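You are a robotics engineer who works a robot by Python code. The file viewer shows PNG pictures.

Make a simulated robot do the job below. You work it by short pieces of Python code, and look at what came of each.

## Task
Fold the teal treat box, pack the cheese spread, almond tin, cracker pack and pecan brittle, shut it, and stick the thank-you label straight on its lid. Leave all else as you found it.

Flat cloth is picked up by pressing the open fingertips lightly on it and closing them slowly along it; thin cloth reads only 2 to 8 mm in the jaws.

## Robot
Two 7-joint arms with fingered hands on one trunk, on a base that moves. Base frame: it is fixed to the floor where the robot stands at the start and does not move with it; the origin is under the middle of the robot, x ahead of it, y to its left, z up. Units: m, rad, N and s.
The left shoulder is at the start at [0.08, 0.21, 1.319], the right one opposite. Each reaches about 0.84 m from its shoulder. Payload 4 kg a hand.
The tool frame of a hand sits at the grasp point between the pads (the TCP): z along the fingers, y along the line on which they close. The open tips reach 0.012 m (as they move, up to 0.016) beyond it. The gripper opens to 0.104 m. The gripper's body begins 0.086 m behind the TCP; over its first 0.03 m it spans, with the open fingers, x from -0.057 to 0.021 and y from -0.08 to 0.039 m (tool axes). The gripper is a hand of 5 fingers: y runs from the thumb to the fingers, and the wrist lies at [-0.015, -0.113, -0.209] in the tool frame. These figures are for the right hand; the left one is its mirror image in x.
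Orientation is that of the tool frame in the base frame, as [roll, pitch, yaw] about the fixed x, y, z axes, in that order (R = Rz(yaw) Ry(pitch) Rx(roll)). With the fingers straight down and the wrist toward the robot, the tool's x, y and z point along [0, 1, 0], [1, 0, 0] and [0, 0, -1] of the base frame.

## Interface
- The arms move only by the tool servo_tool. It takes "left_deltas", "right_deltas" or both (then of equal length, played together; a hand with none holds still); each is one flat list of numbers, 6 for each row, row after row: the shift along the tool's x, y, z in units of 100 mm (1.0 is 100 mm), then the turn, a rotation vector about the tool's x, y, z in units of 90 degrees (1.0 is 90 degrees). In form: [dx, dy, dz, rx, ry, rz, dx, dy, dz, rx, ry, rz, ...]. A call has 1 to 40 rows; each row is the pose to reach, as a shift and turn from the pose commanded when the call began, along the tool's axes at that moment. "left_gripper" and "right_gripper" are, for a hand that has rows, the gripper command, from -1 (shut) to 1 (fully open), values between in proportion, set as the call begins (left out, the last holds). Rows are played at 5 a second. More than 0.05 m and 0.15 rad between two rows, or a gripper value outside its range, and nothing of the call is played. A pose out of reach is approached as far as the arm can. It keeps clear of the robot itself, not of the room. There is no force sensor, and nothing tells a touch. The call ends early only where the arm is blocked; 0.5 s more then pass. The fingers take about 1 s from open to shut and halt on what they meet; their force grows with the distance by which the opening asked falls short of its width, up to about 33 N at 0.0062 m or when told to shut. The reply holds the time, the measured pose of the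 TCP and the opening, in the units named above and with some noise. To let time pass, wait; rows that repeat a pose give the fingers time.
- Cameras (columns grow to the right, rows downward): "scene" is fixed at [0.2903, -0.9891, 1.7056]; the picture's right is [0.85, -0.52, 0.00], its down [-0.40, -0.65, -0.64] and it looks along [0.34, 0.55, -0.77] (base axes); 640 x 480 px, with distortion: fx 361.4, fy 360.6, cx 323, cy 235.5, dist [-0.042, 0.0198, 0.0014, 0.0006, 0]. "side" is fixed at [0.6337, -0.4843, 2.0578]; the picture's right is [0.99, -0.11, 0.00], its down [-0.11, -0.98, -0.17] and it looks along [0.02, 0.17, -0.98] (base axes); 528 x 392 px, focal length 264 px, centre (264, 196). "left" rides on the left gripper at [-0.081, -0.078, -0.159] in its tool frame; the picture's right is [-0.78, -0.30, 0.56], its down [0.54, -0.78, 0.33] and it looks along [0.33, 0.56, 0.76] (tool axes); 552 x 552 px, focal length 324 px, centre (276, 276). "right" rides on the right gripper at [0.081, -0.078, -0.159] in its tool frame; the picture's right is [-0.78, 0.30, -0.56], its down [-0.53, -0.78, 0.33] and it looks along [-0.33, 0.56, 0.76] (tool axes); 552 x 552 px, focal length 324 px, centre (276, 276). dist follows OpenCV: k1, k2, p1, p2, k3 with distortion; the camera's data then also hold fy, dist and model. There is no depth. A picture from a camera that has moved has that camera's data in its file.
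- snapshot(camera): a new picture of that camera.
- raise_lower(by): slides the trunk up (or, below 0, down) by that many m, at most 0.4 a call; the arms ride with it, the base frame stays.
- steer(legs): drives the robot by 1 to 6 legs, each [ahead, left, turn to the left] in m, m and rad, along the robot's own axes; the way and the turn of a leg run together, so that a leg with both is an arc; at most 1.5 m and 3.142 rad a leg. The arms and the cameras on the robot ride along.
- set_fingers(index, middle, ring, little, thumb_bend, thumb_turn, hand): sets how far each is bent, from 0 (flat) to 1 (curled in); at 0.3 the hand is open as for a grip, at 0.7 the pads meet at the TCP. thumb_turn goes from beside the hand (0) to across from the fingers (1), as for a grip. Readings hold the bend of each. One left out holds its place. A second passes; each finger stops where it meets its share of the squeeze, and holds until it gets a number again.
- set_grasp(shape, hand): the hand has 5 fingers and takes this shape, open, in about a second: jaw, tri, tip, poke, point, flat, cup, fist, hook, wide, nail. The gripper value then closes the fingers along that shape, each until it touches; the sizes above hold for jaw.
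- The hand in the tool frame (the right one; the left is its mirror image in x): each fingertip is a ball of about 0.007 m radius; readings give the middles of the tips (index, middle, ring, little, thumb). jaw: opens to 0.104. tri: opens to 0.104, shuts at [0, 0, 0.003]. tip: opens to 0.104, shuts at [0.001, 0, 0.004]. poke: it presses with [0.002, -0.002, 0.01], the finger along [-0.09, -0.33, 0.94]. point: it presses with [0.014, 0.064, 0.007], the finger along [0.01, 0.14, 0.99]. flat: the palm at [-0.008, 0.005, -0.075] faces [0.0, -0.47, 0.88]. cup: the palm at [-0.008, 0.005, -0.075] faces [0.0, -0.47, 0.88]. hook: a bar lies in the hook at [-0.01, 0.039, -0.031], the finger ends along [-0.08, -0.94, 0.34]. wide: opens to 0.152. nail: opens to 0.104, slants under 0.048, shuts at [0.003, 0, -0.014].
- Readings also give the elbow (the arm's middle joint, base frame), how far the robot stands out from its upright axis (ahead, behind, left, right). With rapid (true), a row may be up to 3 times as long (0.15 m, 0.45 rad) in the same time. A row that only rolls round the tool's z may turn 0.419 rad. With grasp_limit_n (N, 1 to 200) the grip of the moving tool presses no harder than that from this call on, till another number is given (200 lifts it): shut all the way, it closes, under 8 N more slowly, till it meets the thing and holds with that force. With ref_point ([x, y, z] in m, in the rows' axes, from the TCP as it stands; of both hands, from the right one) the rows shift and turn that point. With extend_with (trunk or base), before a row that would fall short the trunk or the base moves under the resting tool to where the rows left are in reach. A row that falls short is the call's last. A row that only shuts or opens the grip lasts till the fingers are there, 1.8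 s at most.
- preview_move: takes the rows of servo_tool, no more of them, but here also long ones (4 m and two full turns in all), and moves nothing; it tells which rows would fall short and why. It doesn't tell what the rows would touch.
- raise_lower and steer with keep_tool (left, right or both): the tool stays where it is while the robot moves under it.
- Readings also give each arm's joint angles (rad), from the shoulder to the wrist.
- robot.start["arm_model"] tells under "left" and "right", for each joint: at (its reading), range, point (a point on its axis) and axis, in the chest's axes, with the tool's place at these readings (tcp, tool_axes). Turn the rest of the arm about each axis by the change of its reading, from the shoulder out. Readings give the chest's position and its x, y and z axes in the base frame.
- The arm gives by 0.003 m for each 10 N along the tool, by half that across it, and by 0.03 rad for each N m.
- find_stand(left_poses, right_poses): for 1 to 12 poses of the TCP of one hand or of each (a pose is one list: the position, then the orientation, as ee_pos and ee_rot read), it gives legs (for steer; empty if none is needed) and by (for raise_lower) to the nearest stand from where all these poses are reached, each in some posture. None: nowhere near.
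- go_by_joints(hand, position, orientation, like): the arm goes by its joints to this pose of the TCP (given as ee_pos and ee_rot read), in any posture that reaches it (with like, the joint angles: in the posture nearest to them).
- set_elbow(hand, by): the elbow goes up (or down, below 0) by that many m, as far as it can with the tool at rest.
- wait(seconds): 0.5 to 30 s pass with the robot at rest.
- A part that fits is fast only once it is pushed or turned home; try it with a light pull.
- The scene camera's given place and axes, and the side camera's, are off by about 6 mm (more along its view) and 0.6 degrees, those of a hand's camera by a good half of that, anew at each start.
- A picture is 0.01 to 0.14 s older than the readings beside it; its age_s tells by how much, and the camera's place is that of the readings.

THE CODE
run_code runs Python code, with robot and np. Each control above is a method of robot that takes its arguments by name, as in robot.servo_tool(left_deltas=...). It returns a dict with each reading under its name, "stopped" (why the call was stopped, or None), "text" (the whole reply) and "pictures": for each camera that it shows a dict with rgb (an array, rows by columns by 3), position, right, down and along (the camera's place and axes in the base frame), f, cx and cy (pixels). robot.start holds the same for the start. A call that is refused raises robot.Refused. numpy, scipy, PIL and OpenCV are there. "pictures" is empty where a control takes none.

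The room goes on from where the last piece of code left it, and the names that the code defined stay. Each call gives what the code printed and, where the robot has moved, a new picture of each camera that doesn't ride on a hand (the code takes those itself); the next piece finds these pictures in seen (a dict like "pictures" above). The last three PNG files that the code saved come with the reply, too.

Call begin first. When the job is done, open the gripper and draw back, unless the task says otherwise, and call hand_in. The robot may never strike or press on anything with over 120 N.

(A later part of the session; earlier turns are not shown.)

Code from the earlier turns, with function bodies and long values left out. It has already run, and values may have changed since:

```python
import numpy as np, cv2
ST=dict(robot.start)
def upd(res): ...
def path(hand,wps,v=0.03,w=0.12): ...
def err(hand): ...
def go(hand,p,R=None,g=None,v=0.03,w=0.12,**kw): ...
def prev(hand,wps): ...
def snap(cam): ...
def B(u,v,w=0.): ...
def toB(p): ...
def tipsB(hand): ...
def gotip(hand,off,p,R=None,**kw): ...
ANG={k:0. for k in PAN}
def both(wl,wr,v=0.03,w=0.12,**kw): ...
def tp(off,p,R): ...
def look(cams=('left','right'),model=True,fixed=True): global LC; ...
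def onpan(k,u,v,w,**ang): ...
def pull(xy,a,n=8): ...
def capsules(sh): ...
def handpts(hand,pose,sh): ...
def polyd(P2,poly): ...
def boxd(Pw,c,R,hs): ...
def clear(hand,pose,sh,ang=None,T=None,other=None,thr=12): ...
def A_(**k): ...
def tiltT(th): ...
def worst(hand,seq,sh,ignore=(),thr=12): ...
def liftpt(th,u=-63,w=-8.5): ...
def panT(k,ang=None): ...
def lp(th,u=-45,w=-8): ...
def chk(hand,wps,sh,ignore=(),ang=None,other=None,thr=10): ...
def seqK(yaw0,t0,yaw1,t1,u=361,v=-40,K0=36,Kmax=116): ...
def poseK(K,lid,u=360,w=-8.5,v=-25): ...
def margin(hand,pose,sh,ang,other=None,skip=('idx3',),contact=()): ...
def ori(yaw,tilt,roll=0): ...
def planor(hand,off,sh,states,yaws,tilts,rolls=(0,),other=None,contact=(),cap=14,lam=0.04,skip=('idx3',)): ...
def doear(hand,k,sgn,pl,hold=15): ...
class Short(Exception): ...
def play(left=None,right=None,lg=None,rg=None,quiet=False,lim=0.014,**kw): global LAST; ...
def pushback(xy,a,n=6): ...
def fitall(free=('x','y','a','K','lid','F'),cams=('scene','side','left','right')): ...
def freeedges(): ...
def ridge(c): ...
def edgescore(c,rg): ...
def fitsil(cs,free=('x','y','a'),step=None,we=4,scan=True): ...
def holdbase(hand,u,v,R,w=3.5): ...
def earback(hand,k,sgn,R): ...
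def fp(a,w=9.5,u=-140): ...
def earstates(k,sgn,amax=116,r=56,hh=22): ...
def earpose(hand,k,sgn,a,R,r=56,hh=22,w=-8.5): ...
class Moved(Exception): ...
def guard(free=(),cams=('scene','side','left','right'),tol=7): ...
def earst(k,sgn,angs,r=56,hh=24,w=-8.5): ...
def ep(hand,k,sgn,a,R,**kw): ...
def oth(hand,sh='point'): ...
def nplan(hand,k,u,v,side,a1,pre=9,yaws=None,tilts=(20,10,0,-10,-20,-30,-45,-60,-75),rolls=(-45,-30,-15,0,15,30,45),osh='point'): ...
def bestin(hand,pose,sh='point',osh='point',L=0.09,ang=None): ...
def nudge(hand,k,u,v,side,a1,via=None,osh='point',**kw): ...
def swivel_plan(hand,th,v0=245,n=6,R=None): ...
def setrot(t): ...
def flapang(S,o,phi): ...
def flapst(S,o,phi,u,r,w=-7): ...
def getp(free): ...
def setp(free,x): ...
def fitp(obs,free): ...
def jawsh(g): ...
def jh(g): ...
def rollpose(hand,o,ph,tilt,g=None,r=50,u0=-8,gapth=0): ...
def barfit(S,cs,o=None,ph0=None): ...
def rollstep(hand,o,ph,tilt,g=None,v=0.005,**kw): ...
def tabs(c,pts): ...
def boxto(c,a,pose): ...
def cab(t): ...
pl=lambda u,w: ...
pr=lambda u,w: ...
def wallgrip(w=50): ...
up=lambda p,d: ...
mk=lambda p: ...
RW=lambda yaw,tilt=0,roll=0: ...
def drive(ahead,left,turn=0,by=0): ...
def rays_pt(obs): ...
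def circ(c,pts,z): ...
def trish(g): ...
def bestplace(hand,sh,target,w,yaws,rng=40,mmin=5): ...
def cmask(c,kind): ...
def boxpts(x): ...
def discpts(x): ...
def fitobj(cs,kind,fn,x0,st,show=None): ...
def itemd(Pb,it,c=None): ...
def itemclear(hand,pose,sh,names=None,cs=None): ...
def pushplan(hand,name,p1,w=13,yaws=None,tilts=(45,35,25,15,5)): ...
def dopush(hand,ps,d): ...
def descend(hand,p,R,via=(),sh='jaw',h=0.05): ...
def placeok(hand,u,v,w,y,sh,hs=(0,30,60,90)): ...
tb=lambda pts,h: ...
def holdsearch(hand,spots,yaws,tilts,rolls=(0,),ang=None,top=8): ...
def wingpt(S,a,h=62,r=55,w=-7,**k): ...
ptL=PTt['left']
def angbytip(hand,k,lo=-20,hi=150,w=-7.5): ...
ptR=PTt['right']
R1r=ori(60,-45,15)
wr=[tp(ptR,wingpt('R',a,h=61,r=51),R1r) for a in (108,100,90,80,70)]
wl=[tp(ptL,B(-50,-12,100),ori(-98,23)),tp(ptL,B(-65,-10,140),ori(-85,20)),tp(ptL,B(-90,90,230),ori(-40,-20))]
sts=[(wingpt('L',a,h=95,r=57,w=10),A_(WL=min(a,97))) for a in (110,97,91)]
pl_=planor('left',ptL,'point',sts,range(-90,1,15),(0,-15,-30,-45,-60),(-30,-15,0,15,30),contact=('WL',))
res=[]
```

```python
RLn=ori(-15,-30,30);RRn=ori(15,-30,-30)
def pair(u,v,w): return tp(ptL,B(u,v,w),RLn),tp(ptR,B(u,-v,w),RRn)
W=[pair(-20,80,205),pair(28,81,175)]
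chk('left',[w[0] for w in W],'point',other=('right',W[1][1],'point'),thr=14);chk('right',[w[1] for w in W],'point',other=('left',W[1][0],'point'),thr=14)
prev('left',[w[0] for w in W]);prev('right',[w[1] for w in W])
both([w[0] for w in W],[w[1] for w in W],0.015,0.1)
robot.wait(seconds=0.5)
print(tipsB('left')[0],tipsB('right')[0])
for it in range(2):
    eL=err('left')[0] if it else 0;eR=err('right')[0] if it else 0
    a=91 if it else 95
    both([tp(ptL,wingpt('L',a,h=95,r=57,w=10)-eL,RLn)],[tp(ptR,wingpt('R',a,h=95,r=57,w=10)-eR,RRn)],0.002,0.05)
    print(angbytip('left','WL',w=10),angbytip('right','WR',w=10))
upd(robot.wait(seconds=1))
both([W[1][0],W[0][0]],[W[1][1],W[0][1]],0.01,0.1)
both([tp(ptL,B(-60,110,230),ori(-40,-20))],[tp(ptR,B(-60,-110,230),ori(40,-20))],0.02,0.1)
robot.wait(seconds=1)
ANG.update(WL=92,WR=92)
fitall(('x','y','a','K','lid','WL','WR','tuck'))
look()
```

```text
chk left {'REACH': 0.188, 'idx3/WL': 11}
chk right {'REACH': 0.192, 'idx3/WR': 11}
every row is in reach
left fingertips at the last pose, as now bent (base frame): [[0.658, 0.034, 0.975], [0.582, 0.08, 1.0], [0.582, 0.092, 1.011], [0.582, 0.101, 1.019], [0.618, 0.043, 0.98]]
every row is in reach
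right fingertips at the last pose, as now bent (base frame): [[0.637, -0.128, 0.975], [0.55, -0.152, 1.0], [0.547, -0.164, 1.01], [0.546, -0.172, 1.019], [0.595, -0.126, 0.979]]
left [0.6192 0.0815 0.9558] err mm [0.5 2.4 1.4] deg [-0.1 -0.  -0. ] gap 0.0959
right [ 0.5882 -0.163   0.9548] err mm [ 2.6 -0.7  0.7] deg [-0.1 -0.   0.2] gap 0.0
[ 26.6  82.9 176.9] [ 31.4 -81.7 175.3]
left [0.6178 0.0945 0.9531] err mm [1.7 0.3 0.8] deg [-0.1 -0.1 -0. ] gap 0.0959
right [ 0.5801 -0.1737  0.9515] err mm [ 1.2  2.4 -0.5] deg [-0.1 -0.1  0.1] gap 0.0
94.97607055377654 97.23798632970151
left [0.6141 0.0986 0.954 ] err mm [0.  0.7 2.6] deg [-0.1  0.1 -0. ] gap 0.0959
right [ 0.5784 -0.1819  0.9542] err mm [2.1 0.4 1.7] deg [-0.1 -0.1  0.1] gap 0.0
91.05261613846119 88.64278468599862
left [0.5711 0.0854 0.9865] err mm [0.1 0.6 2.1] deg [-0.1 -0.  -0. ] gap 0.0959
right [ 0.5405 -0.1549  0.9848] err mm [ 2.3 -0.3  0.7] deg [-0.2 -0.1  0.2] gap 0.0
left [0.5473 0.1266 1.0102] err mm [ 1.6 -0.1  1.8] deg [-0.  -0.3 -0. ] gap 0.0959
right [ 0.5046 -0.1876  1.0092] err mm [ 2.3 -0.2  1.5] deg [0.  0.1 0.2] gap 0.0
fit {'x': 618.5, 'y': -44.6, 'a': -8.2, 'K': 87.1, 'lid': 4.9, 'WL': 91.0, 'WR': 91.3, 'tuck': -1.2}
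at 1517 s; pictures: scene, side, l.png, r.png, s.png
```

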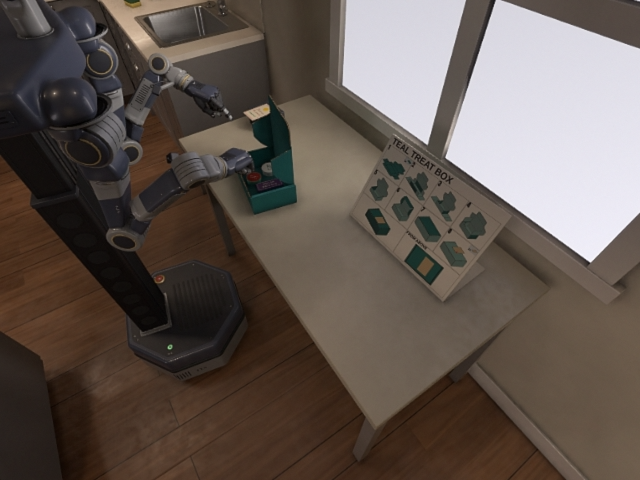

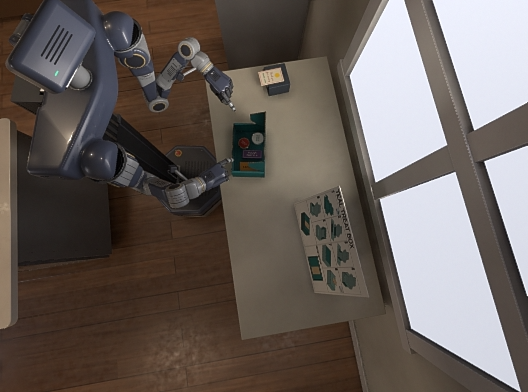

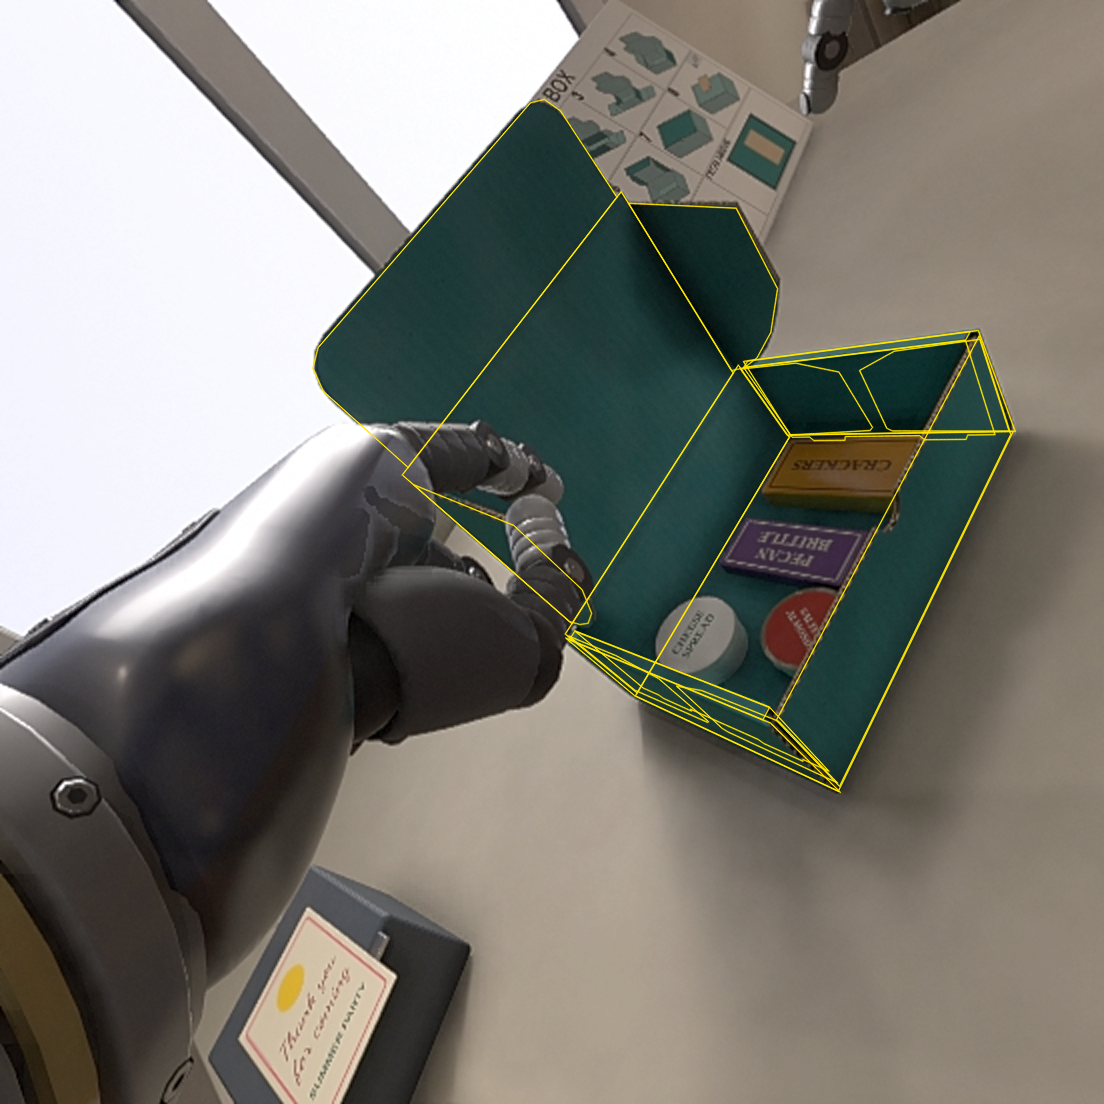

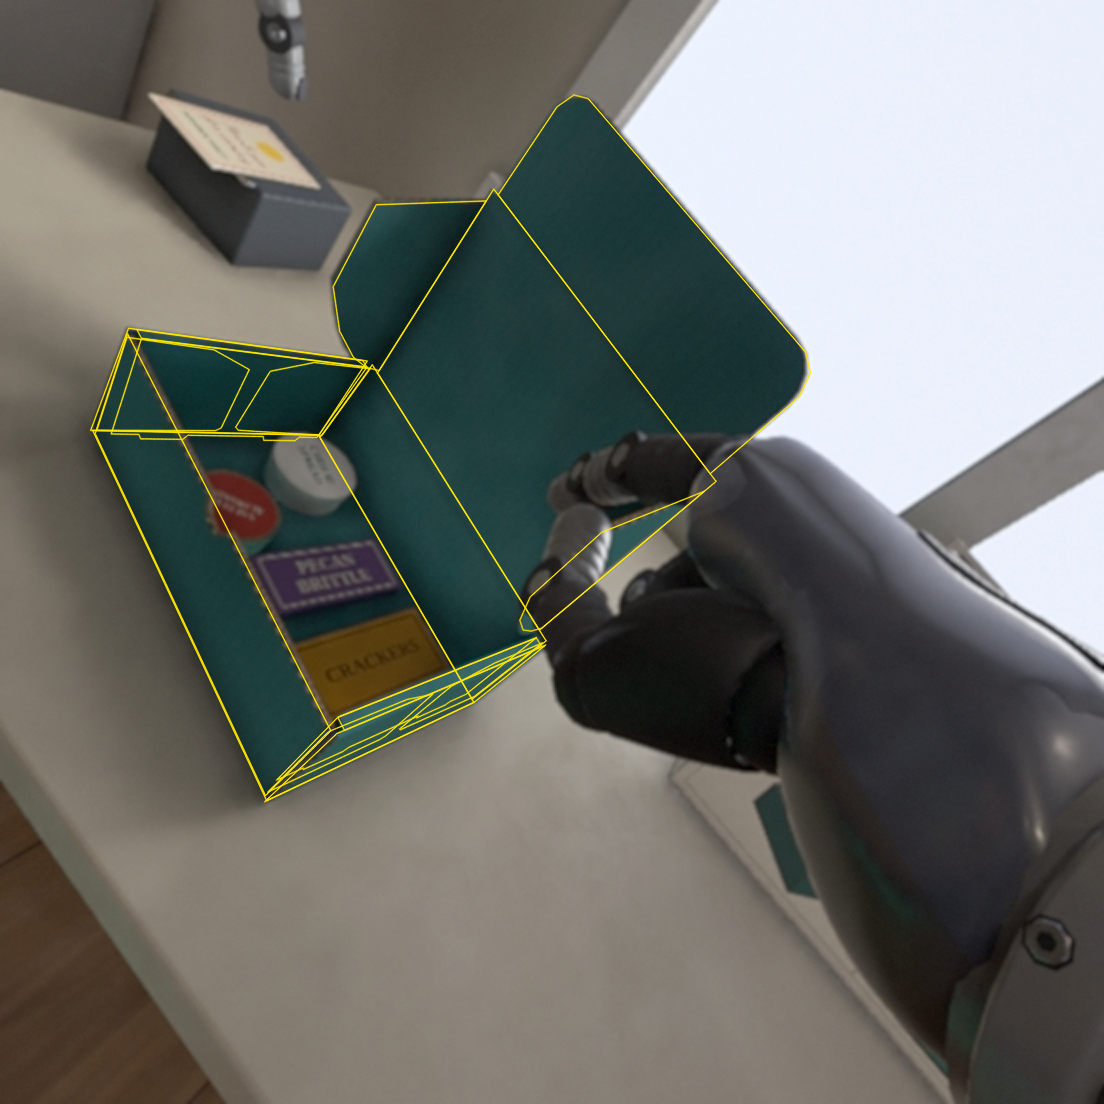

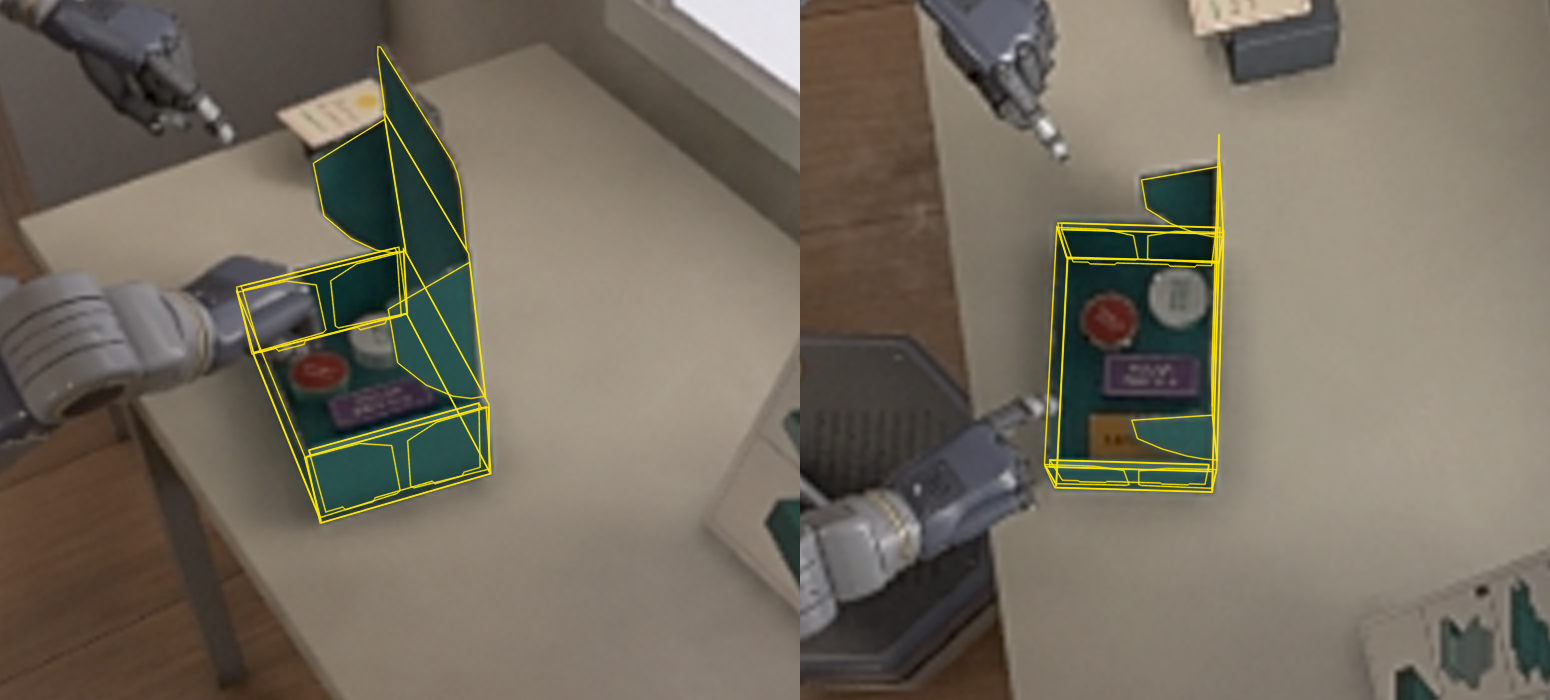

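```python
setp(('x','y','a'),[619.0,-44.2,-8.1]);ANG.update(K=87,lid=4.8,tuck=-1)
def tuckpt(a,r=55,v=55,w=-7,**k): return onpan('tuck',305+r,v,w,tuck=a,**k)
def lidpt(h,v,w=10,**k): return onpan('lid',155.5+h,v,w,**k)
sts=[(lidpt(134,25),A_(tuck=a)) for a in (0,80)]
PS=planor('right',ptR,'point',sts,range(0,61,15),(-45,-60,-75,-85),(-45,-30,-15,0,15),contact=('lid',),lam=1)
print(clear('right',PS[0],'point',A_(tuck=80),thr=25))
angs=[-10,0,20,40,60,80]
sts=[(tuckpt(a),A_(tuck=max(a,0))) for a in angs]
print([np.round(toB(s[0])).tolist() for s in sts])
PP=planor('left',ptL,'point',sts,range(-105,-29,15),(15,0,-15,-30,-45,-60),(-30,-15,0,15,30),other=('right',PS[0],'point'),contact=('tuck',))
for p,(q,a) in zip(PP,sts): print(clear('left',p,'point',a,other=('right',PS[0],'point'),thr=25))
prev('left',PP);prev('right',PS[:1])
```

```text
[((0, -75, 15), 11), ((0, -75, 15), 4)]
{'idx3/lid': -1, 'idx2/tuck': 0, 'idx3/tuck': 1, 'idx1/tuck': 5, 'idx2/lid': 11, 'collar/F': 12, 'palm/tuck': 23}
[[92.0, 55.0, 282.0], [83.0, 55.0, 284.0], [63.0, 55.0, 283.0], [46.0, 55.0, 275.0], [32.0, 55.0, 262.0], [23.0, 55.0, 245.0]]
[((-75, 15, 0), 10), ((-75, 15, 0), 10), ((-75, 15, 0), 15), ((-75, 15, 0), 18), ((-75, 15, 0), 20), ((-75, 15, 0), 14)]
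{'idx3/tuck': 10, 'th3/tuck': 11, 'idx2/tuck': 12, 'th2/tuck': 13, 'idx1/tuck': 22}
{'idx3/tuck': 0, 'idx2/tuck': 3, 'th3/tuck': 11, 'th2/tuck': 17, 'idx1/tuck': 18}
{'idx3/tuck': 0, 'idx2/tuck': 7, 'th3/tuck': 15, 'th2/tuck': 19, 'idx1/tuck': 23}
{'idx3/tuck': 0, 'idx2/tuck': 10, 'th3/tuck': 21, 'th2/tuck': 24}
{'idx3/tuck': 0, 'idx2/tuck': 12}
{'idx3/tuck': 0, 'idx2/tuck': 12}
every row is in reach
left fingertips at the last pose, as now bent (base frame): [[0.65, 0.008, 1.045], [0.667, 0.063, 1.119], [0.682, 0.065, 1.125], [0.694, 0.067, 1.129], [0.643, 0.031, 1.08]]
every row is in reach
right fingertips at the last pose, as now bent (base frame): [[0.691, -0.028, 1.012], [0.616, -0.028, 0.956], [0.609, -0.041, 0.952], [0.604, -0.052, 0.95], [0.658, -0.014, 0.99]]
at 1517 s; pictures: scene, side
```

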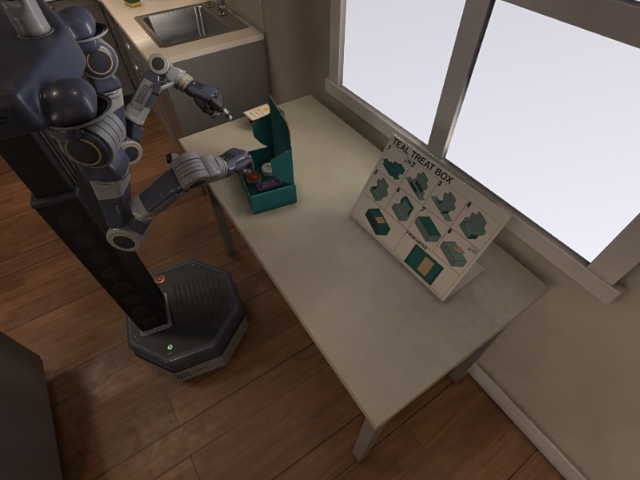

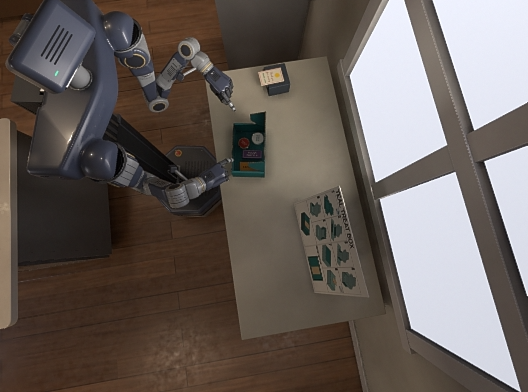

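```python
RS=ori(5,-70,10);RP=ori(-75,8,0)
wr=[tp(ptR,B(-20,-40,260),ori(20,-50,5)),tp(ptR,B(30,20,235),RS),tp(ptR,lidpt(132,25,w=14),RS)]
wl=[tp(ptL,B(0,170,290),ori(-55,-10)),tp(ptL,B(100,160,310),RP),tp(ptL,B(100,60,305),RP),tp(ptL,tuckpt(-10),RP)]
chk('left',wl,'point',other=oth('left'),thr=16)
play(left=path('left',wl[:2],0.02,0.1))
chk('right',wr,'point',other=oth('right'),thr=22)
play(right=path('right',wr[:2],0.015,0.1))
print(toB(ST['right_elbow']),ST['right_joint angles'],ST['left_joint angles'])
robot.wait(seconds=0.5)
look()
```

```text
chk left {'th3/tuck': 7, 'idx3/tuck': 9, 'th2/tuck': 9, 'idx2/tuck': 11}
left [0.7503 0.1649 1.1204] err mm [3.6 1.4 1.7] deg [0.1 0.  0.3] gap 0.0959
chk right {'REACH': np.float64(0.199), 'idx3/lid': 3, 'idx3/tuck': 11, 'idx2/lid': 14, 'idx2/tuck': 15}
right [ 0.6296 -0.0299  0.9726] err mm [-0.7  1.2 -1.4] deg [ 0.  -0.2  0.1] gap 0.0
[-427.1883 -236.1472  167.8   ] [-0.175, -0.093, -0.656, 1.48, 0.993, 0.923, -0.925] [0.572, 1.337, -0.744, 1.07, 1.344, -1.84, -0.929]
at 1525 s; pictures: scene, side, l.png, r.png, s.png
```

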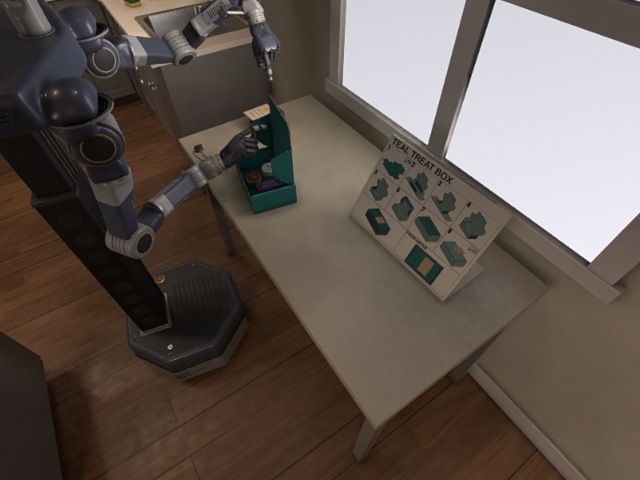

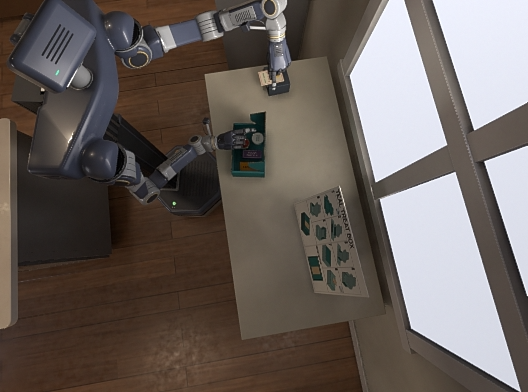

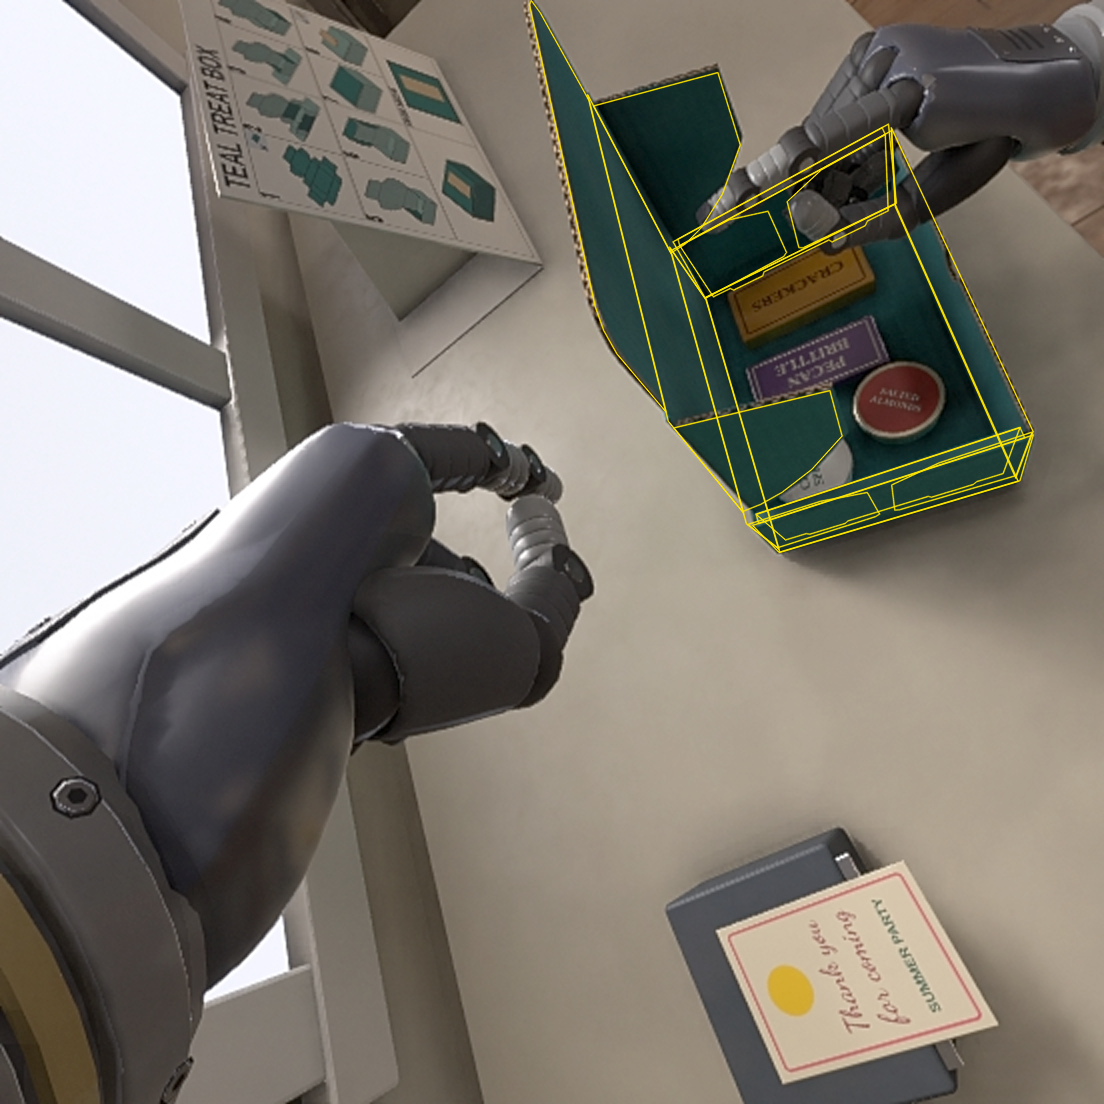

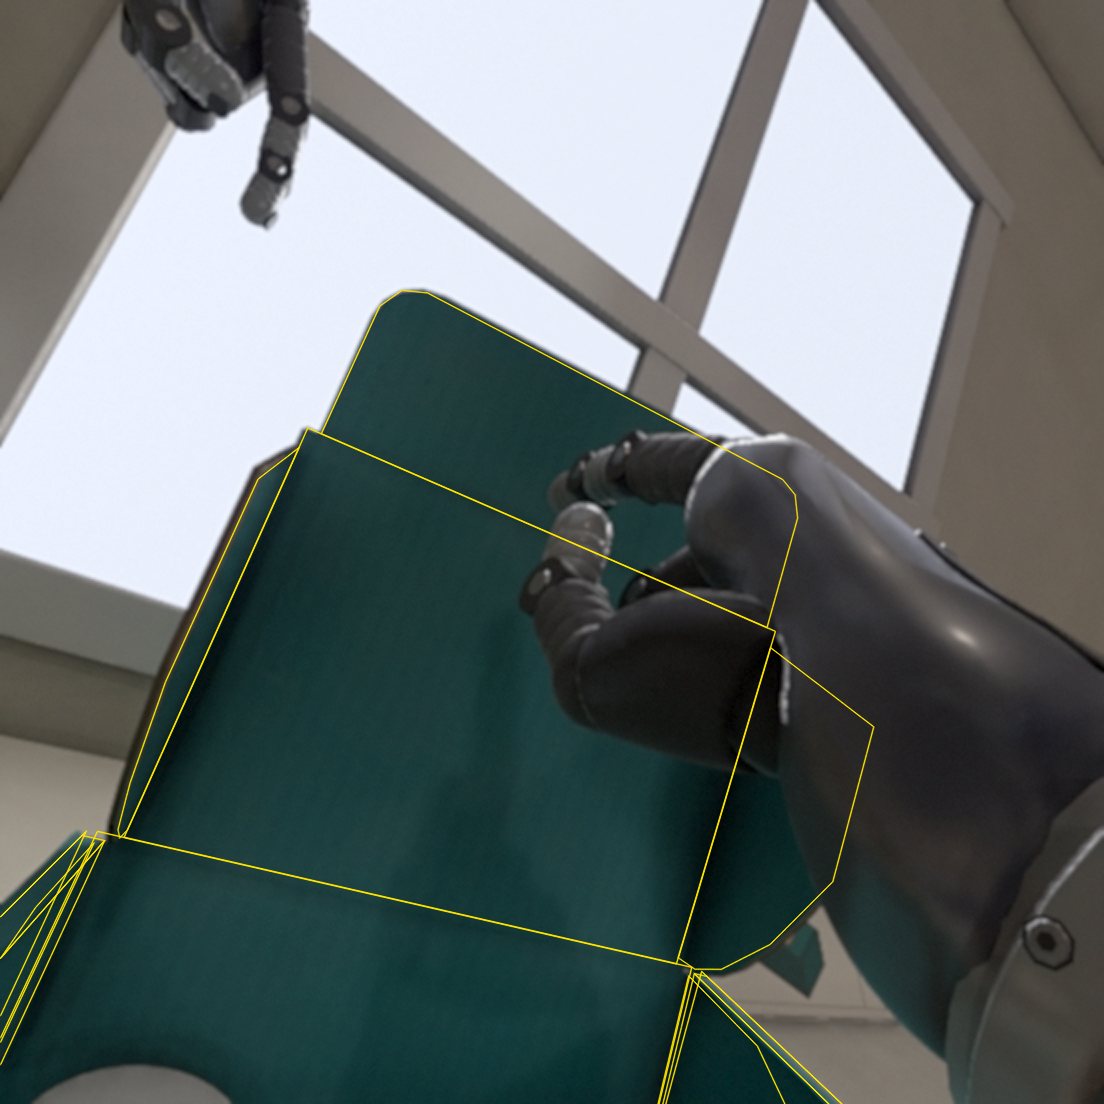

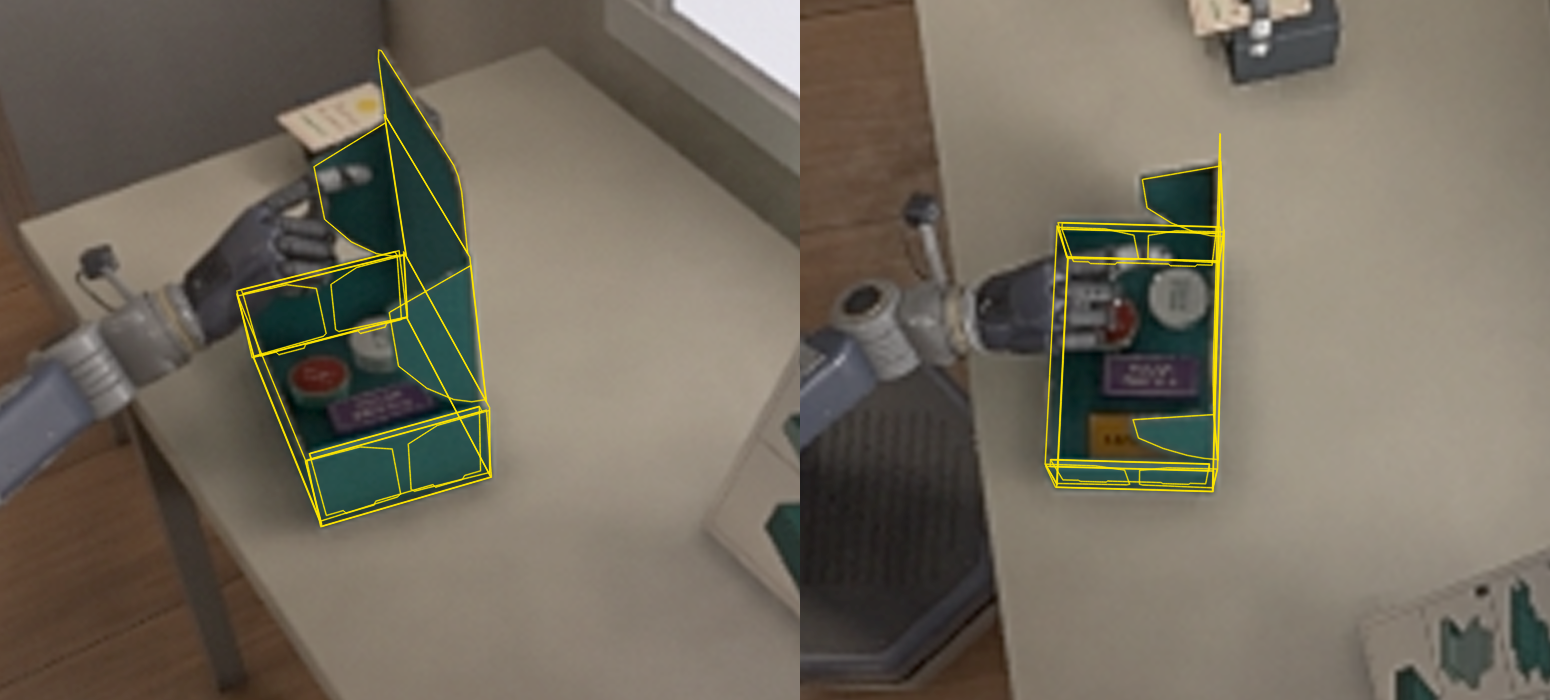

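```python
RS=ori(5,-73,10)
LK=dict(K=89,lid=8)
wr=[tp(ptR,lidpt(132,28,w=10,**LK),RS)]
chk('right',wr,'point',other=oth('right'),thr=20)
play(right=path('right',wr,0.008,0.1))
wl=[tp(ptL,B(102,60,305),RP),tp(ptL,tuckpt(-12),RP)]
play(left=path('left',wl,0.015,0.1))
wl=[tp(ptL,tuckpt(0),RP),tp(ptL,tuckpt(5,**LK),RP)]+[tp(ptL,tuckpt(a,**LK),RP) for a in (15,25,35,42)]
play(left=path('left',wl,0.004,0.04))
robot.wait(seconds=0.5)
ANG.update(tuck=40,**LK)
fitall(('x','y','a','K','lid','tuck'))
R,t=panT('tuck');print((tipsB('left')[0]-t)@R);R,t=panT('lid');print((tipsB('right')[0]-t)@R)
look()
```

```text
chk right {'idx3/lid': 13, 'idx3/tuck': 19}
right [ 0.6605 -0.0238  0.9474] err mm [2.8 2.7 0. ] deg [ 0.1 -0.1 -0.1] gap 0.0
left [0.7268 0.061  1.0919] err mm [0.8 0.6 1.7] deg [ 0.  -0.4  0.1] gap 0.0959
left [0.6595 0.0702 1.082 ] err mm [ 3.  -0.1  3.4] deg [-0.5 -0.5  0.9] gap 0.0002
fit {'x': 635.7, 'y': -45.2, 'a': 1.7, 'K': 94.1, 'lid': 10.5, 'tuck': 3.6}
[357.3941  52.      -1.5447]
[286.8595  23.7     -1.401 ]
at 1534 s; pictures: scene, side, l.png, r.png, s.png
```

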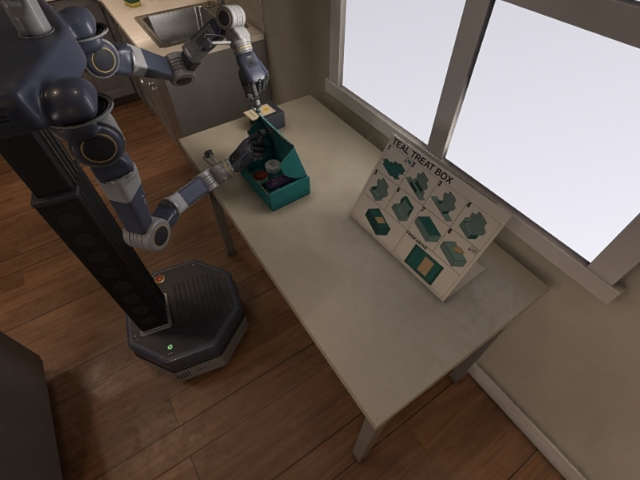

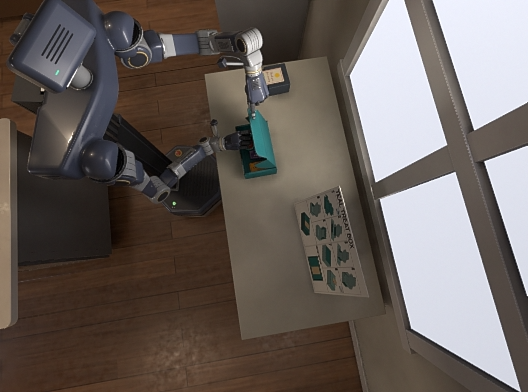

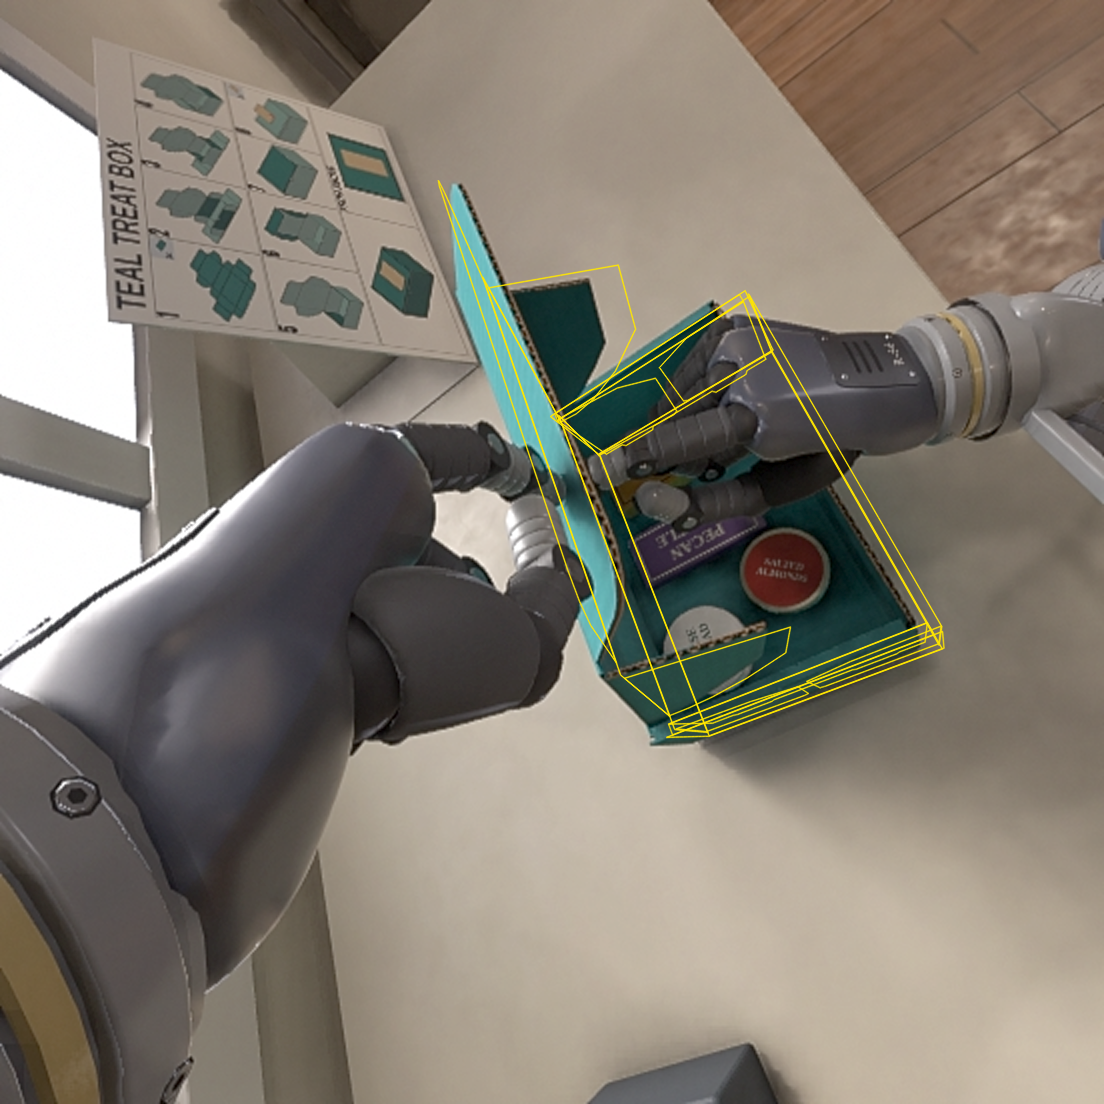

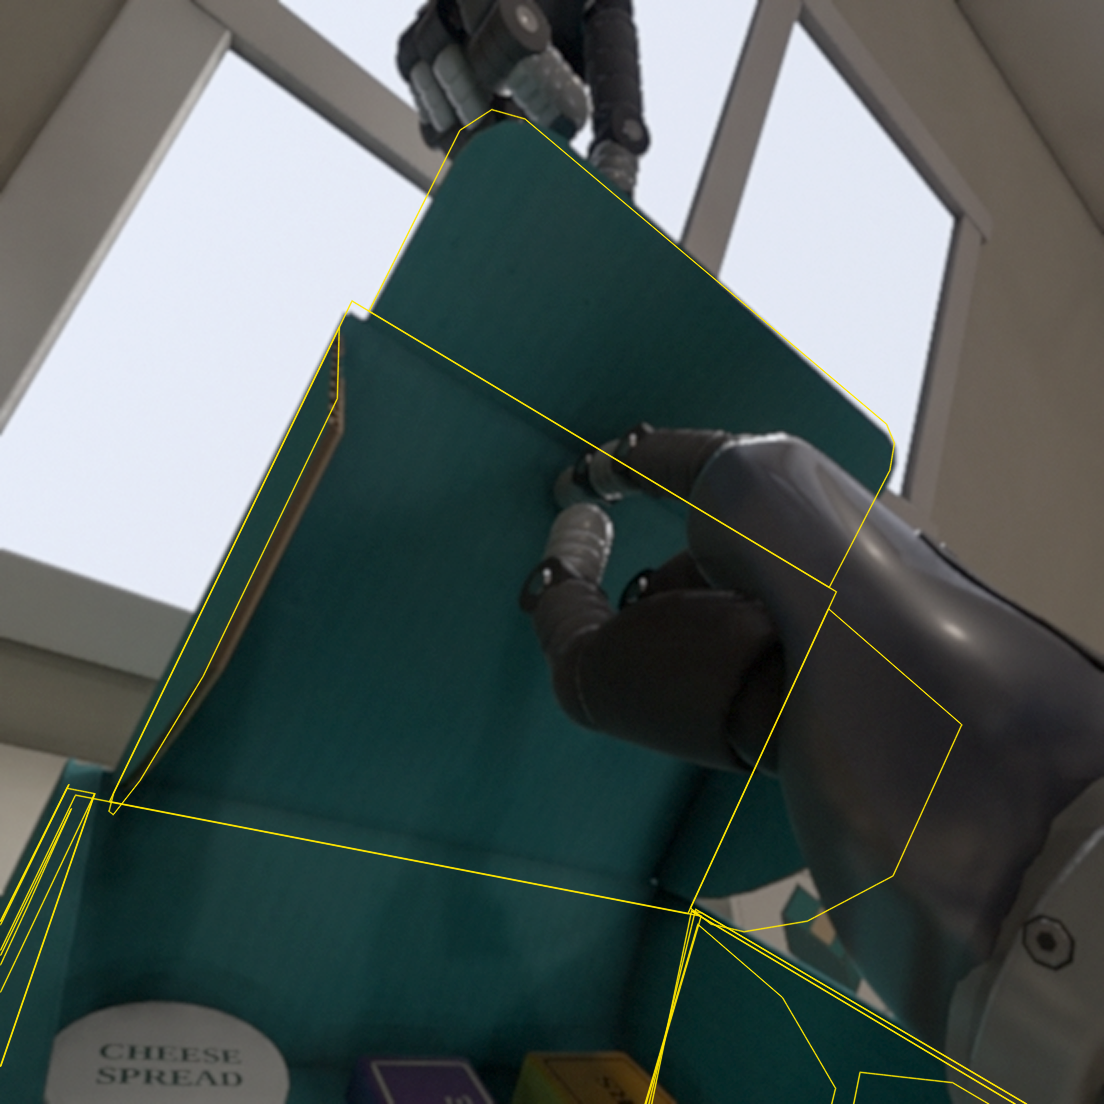

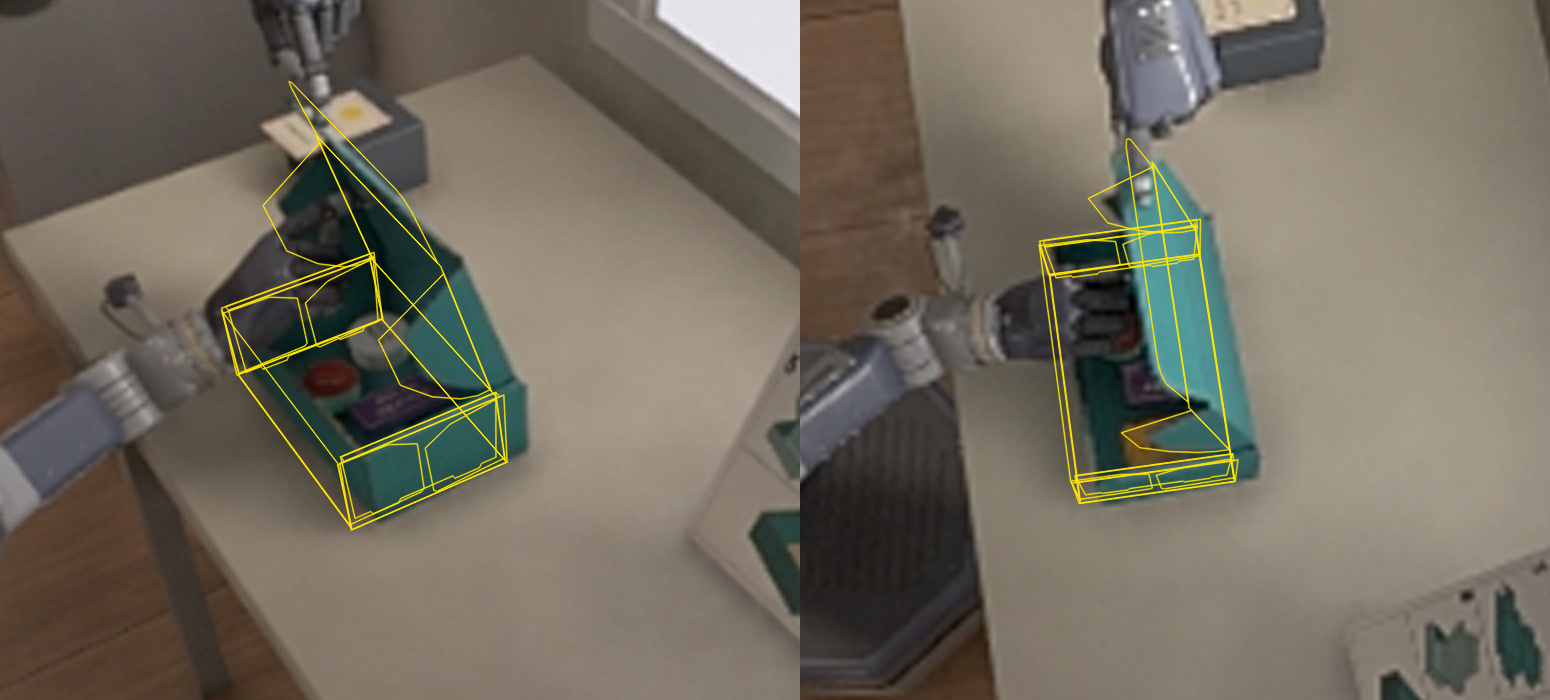

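```python
setp(('x','y','a'),[652,-45,4]);ANG.update(K=93,lid=12,tuck=15)
cs=[snap(k) for k in ('scene','side','left','right')]
fitsil(cs,('x','y','a','K','lid','tuck'))
fitsil(cs,('x','y','a','K','lid','tuck'))
R,t=panT('tuck');print((tipsB('left')[0]-t)@R);R,t=panT('lid');print((tipsB('right')[0]-t)@R)
print(err('left'),err('right'))
look()
```

```text
fit {'x': 653.0, 'y': -46.2, 'a': 4.5, 'K': 94.1, 'lid': 12.7, 'tuck': 20.4}
fit {'x': 653.0, 'y': -46.2, 'a': 4.5, 'K': 94.1, 'lid': 12.7, 'tuck': 20.4}
[360.6076  53.3    -11.8602]
[291.3441  24.       9.1766]
(array([ 0.003 , -0.0001,  0.0034]), array([-0.4621, -0.464 ,  0.8904])) (array([-0.0014,  0.0029, -0.0006]), array([-0.2809, -0.4097,  0.2878]))
at 1534 s; pictures: l.png, r.png, s.png
```

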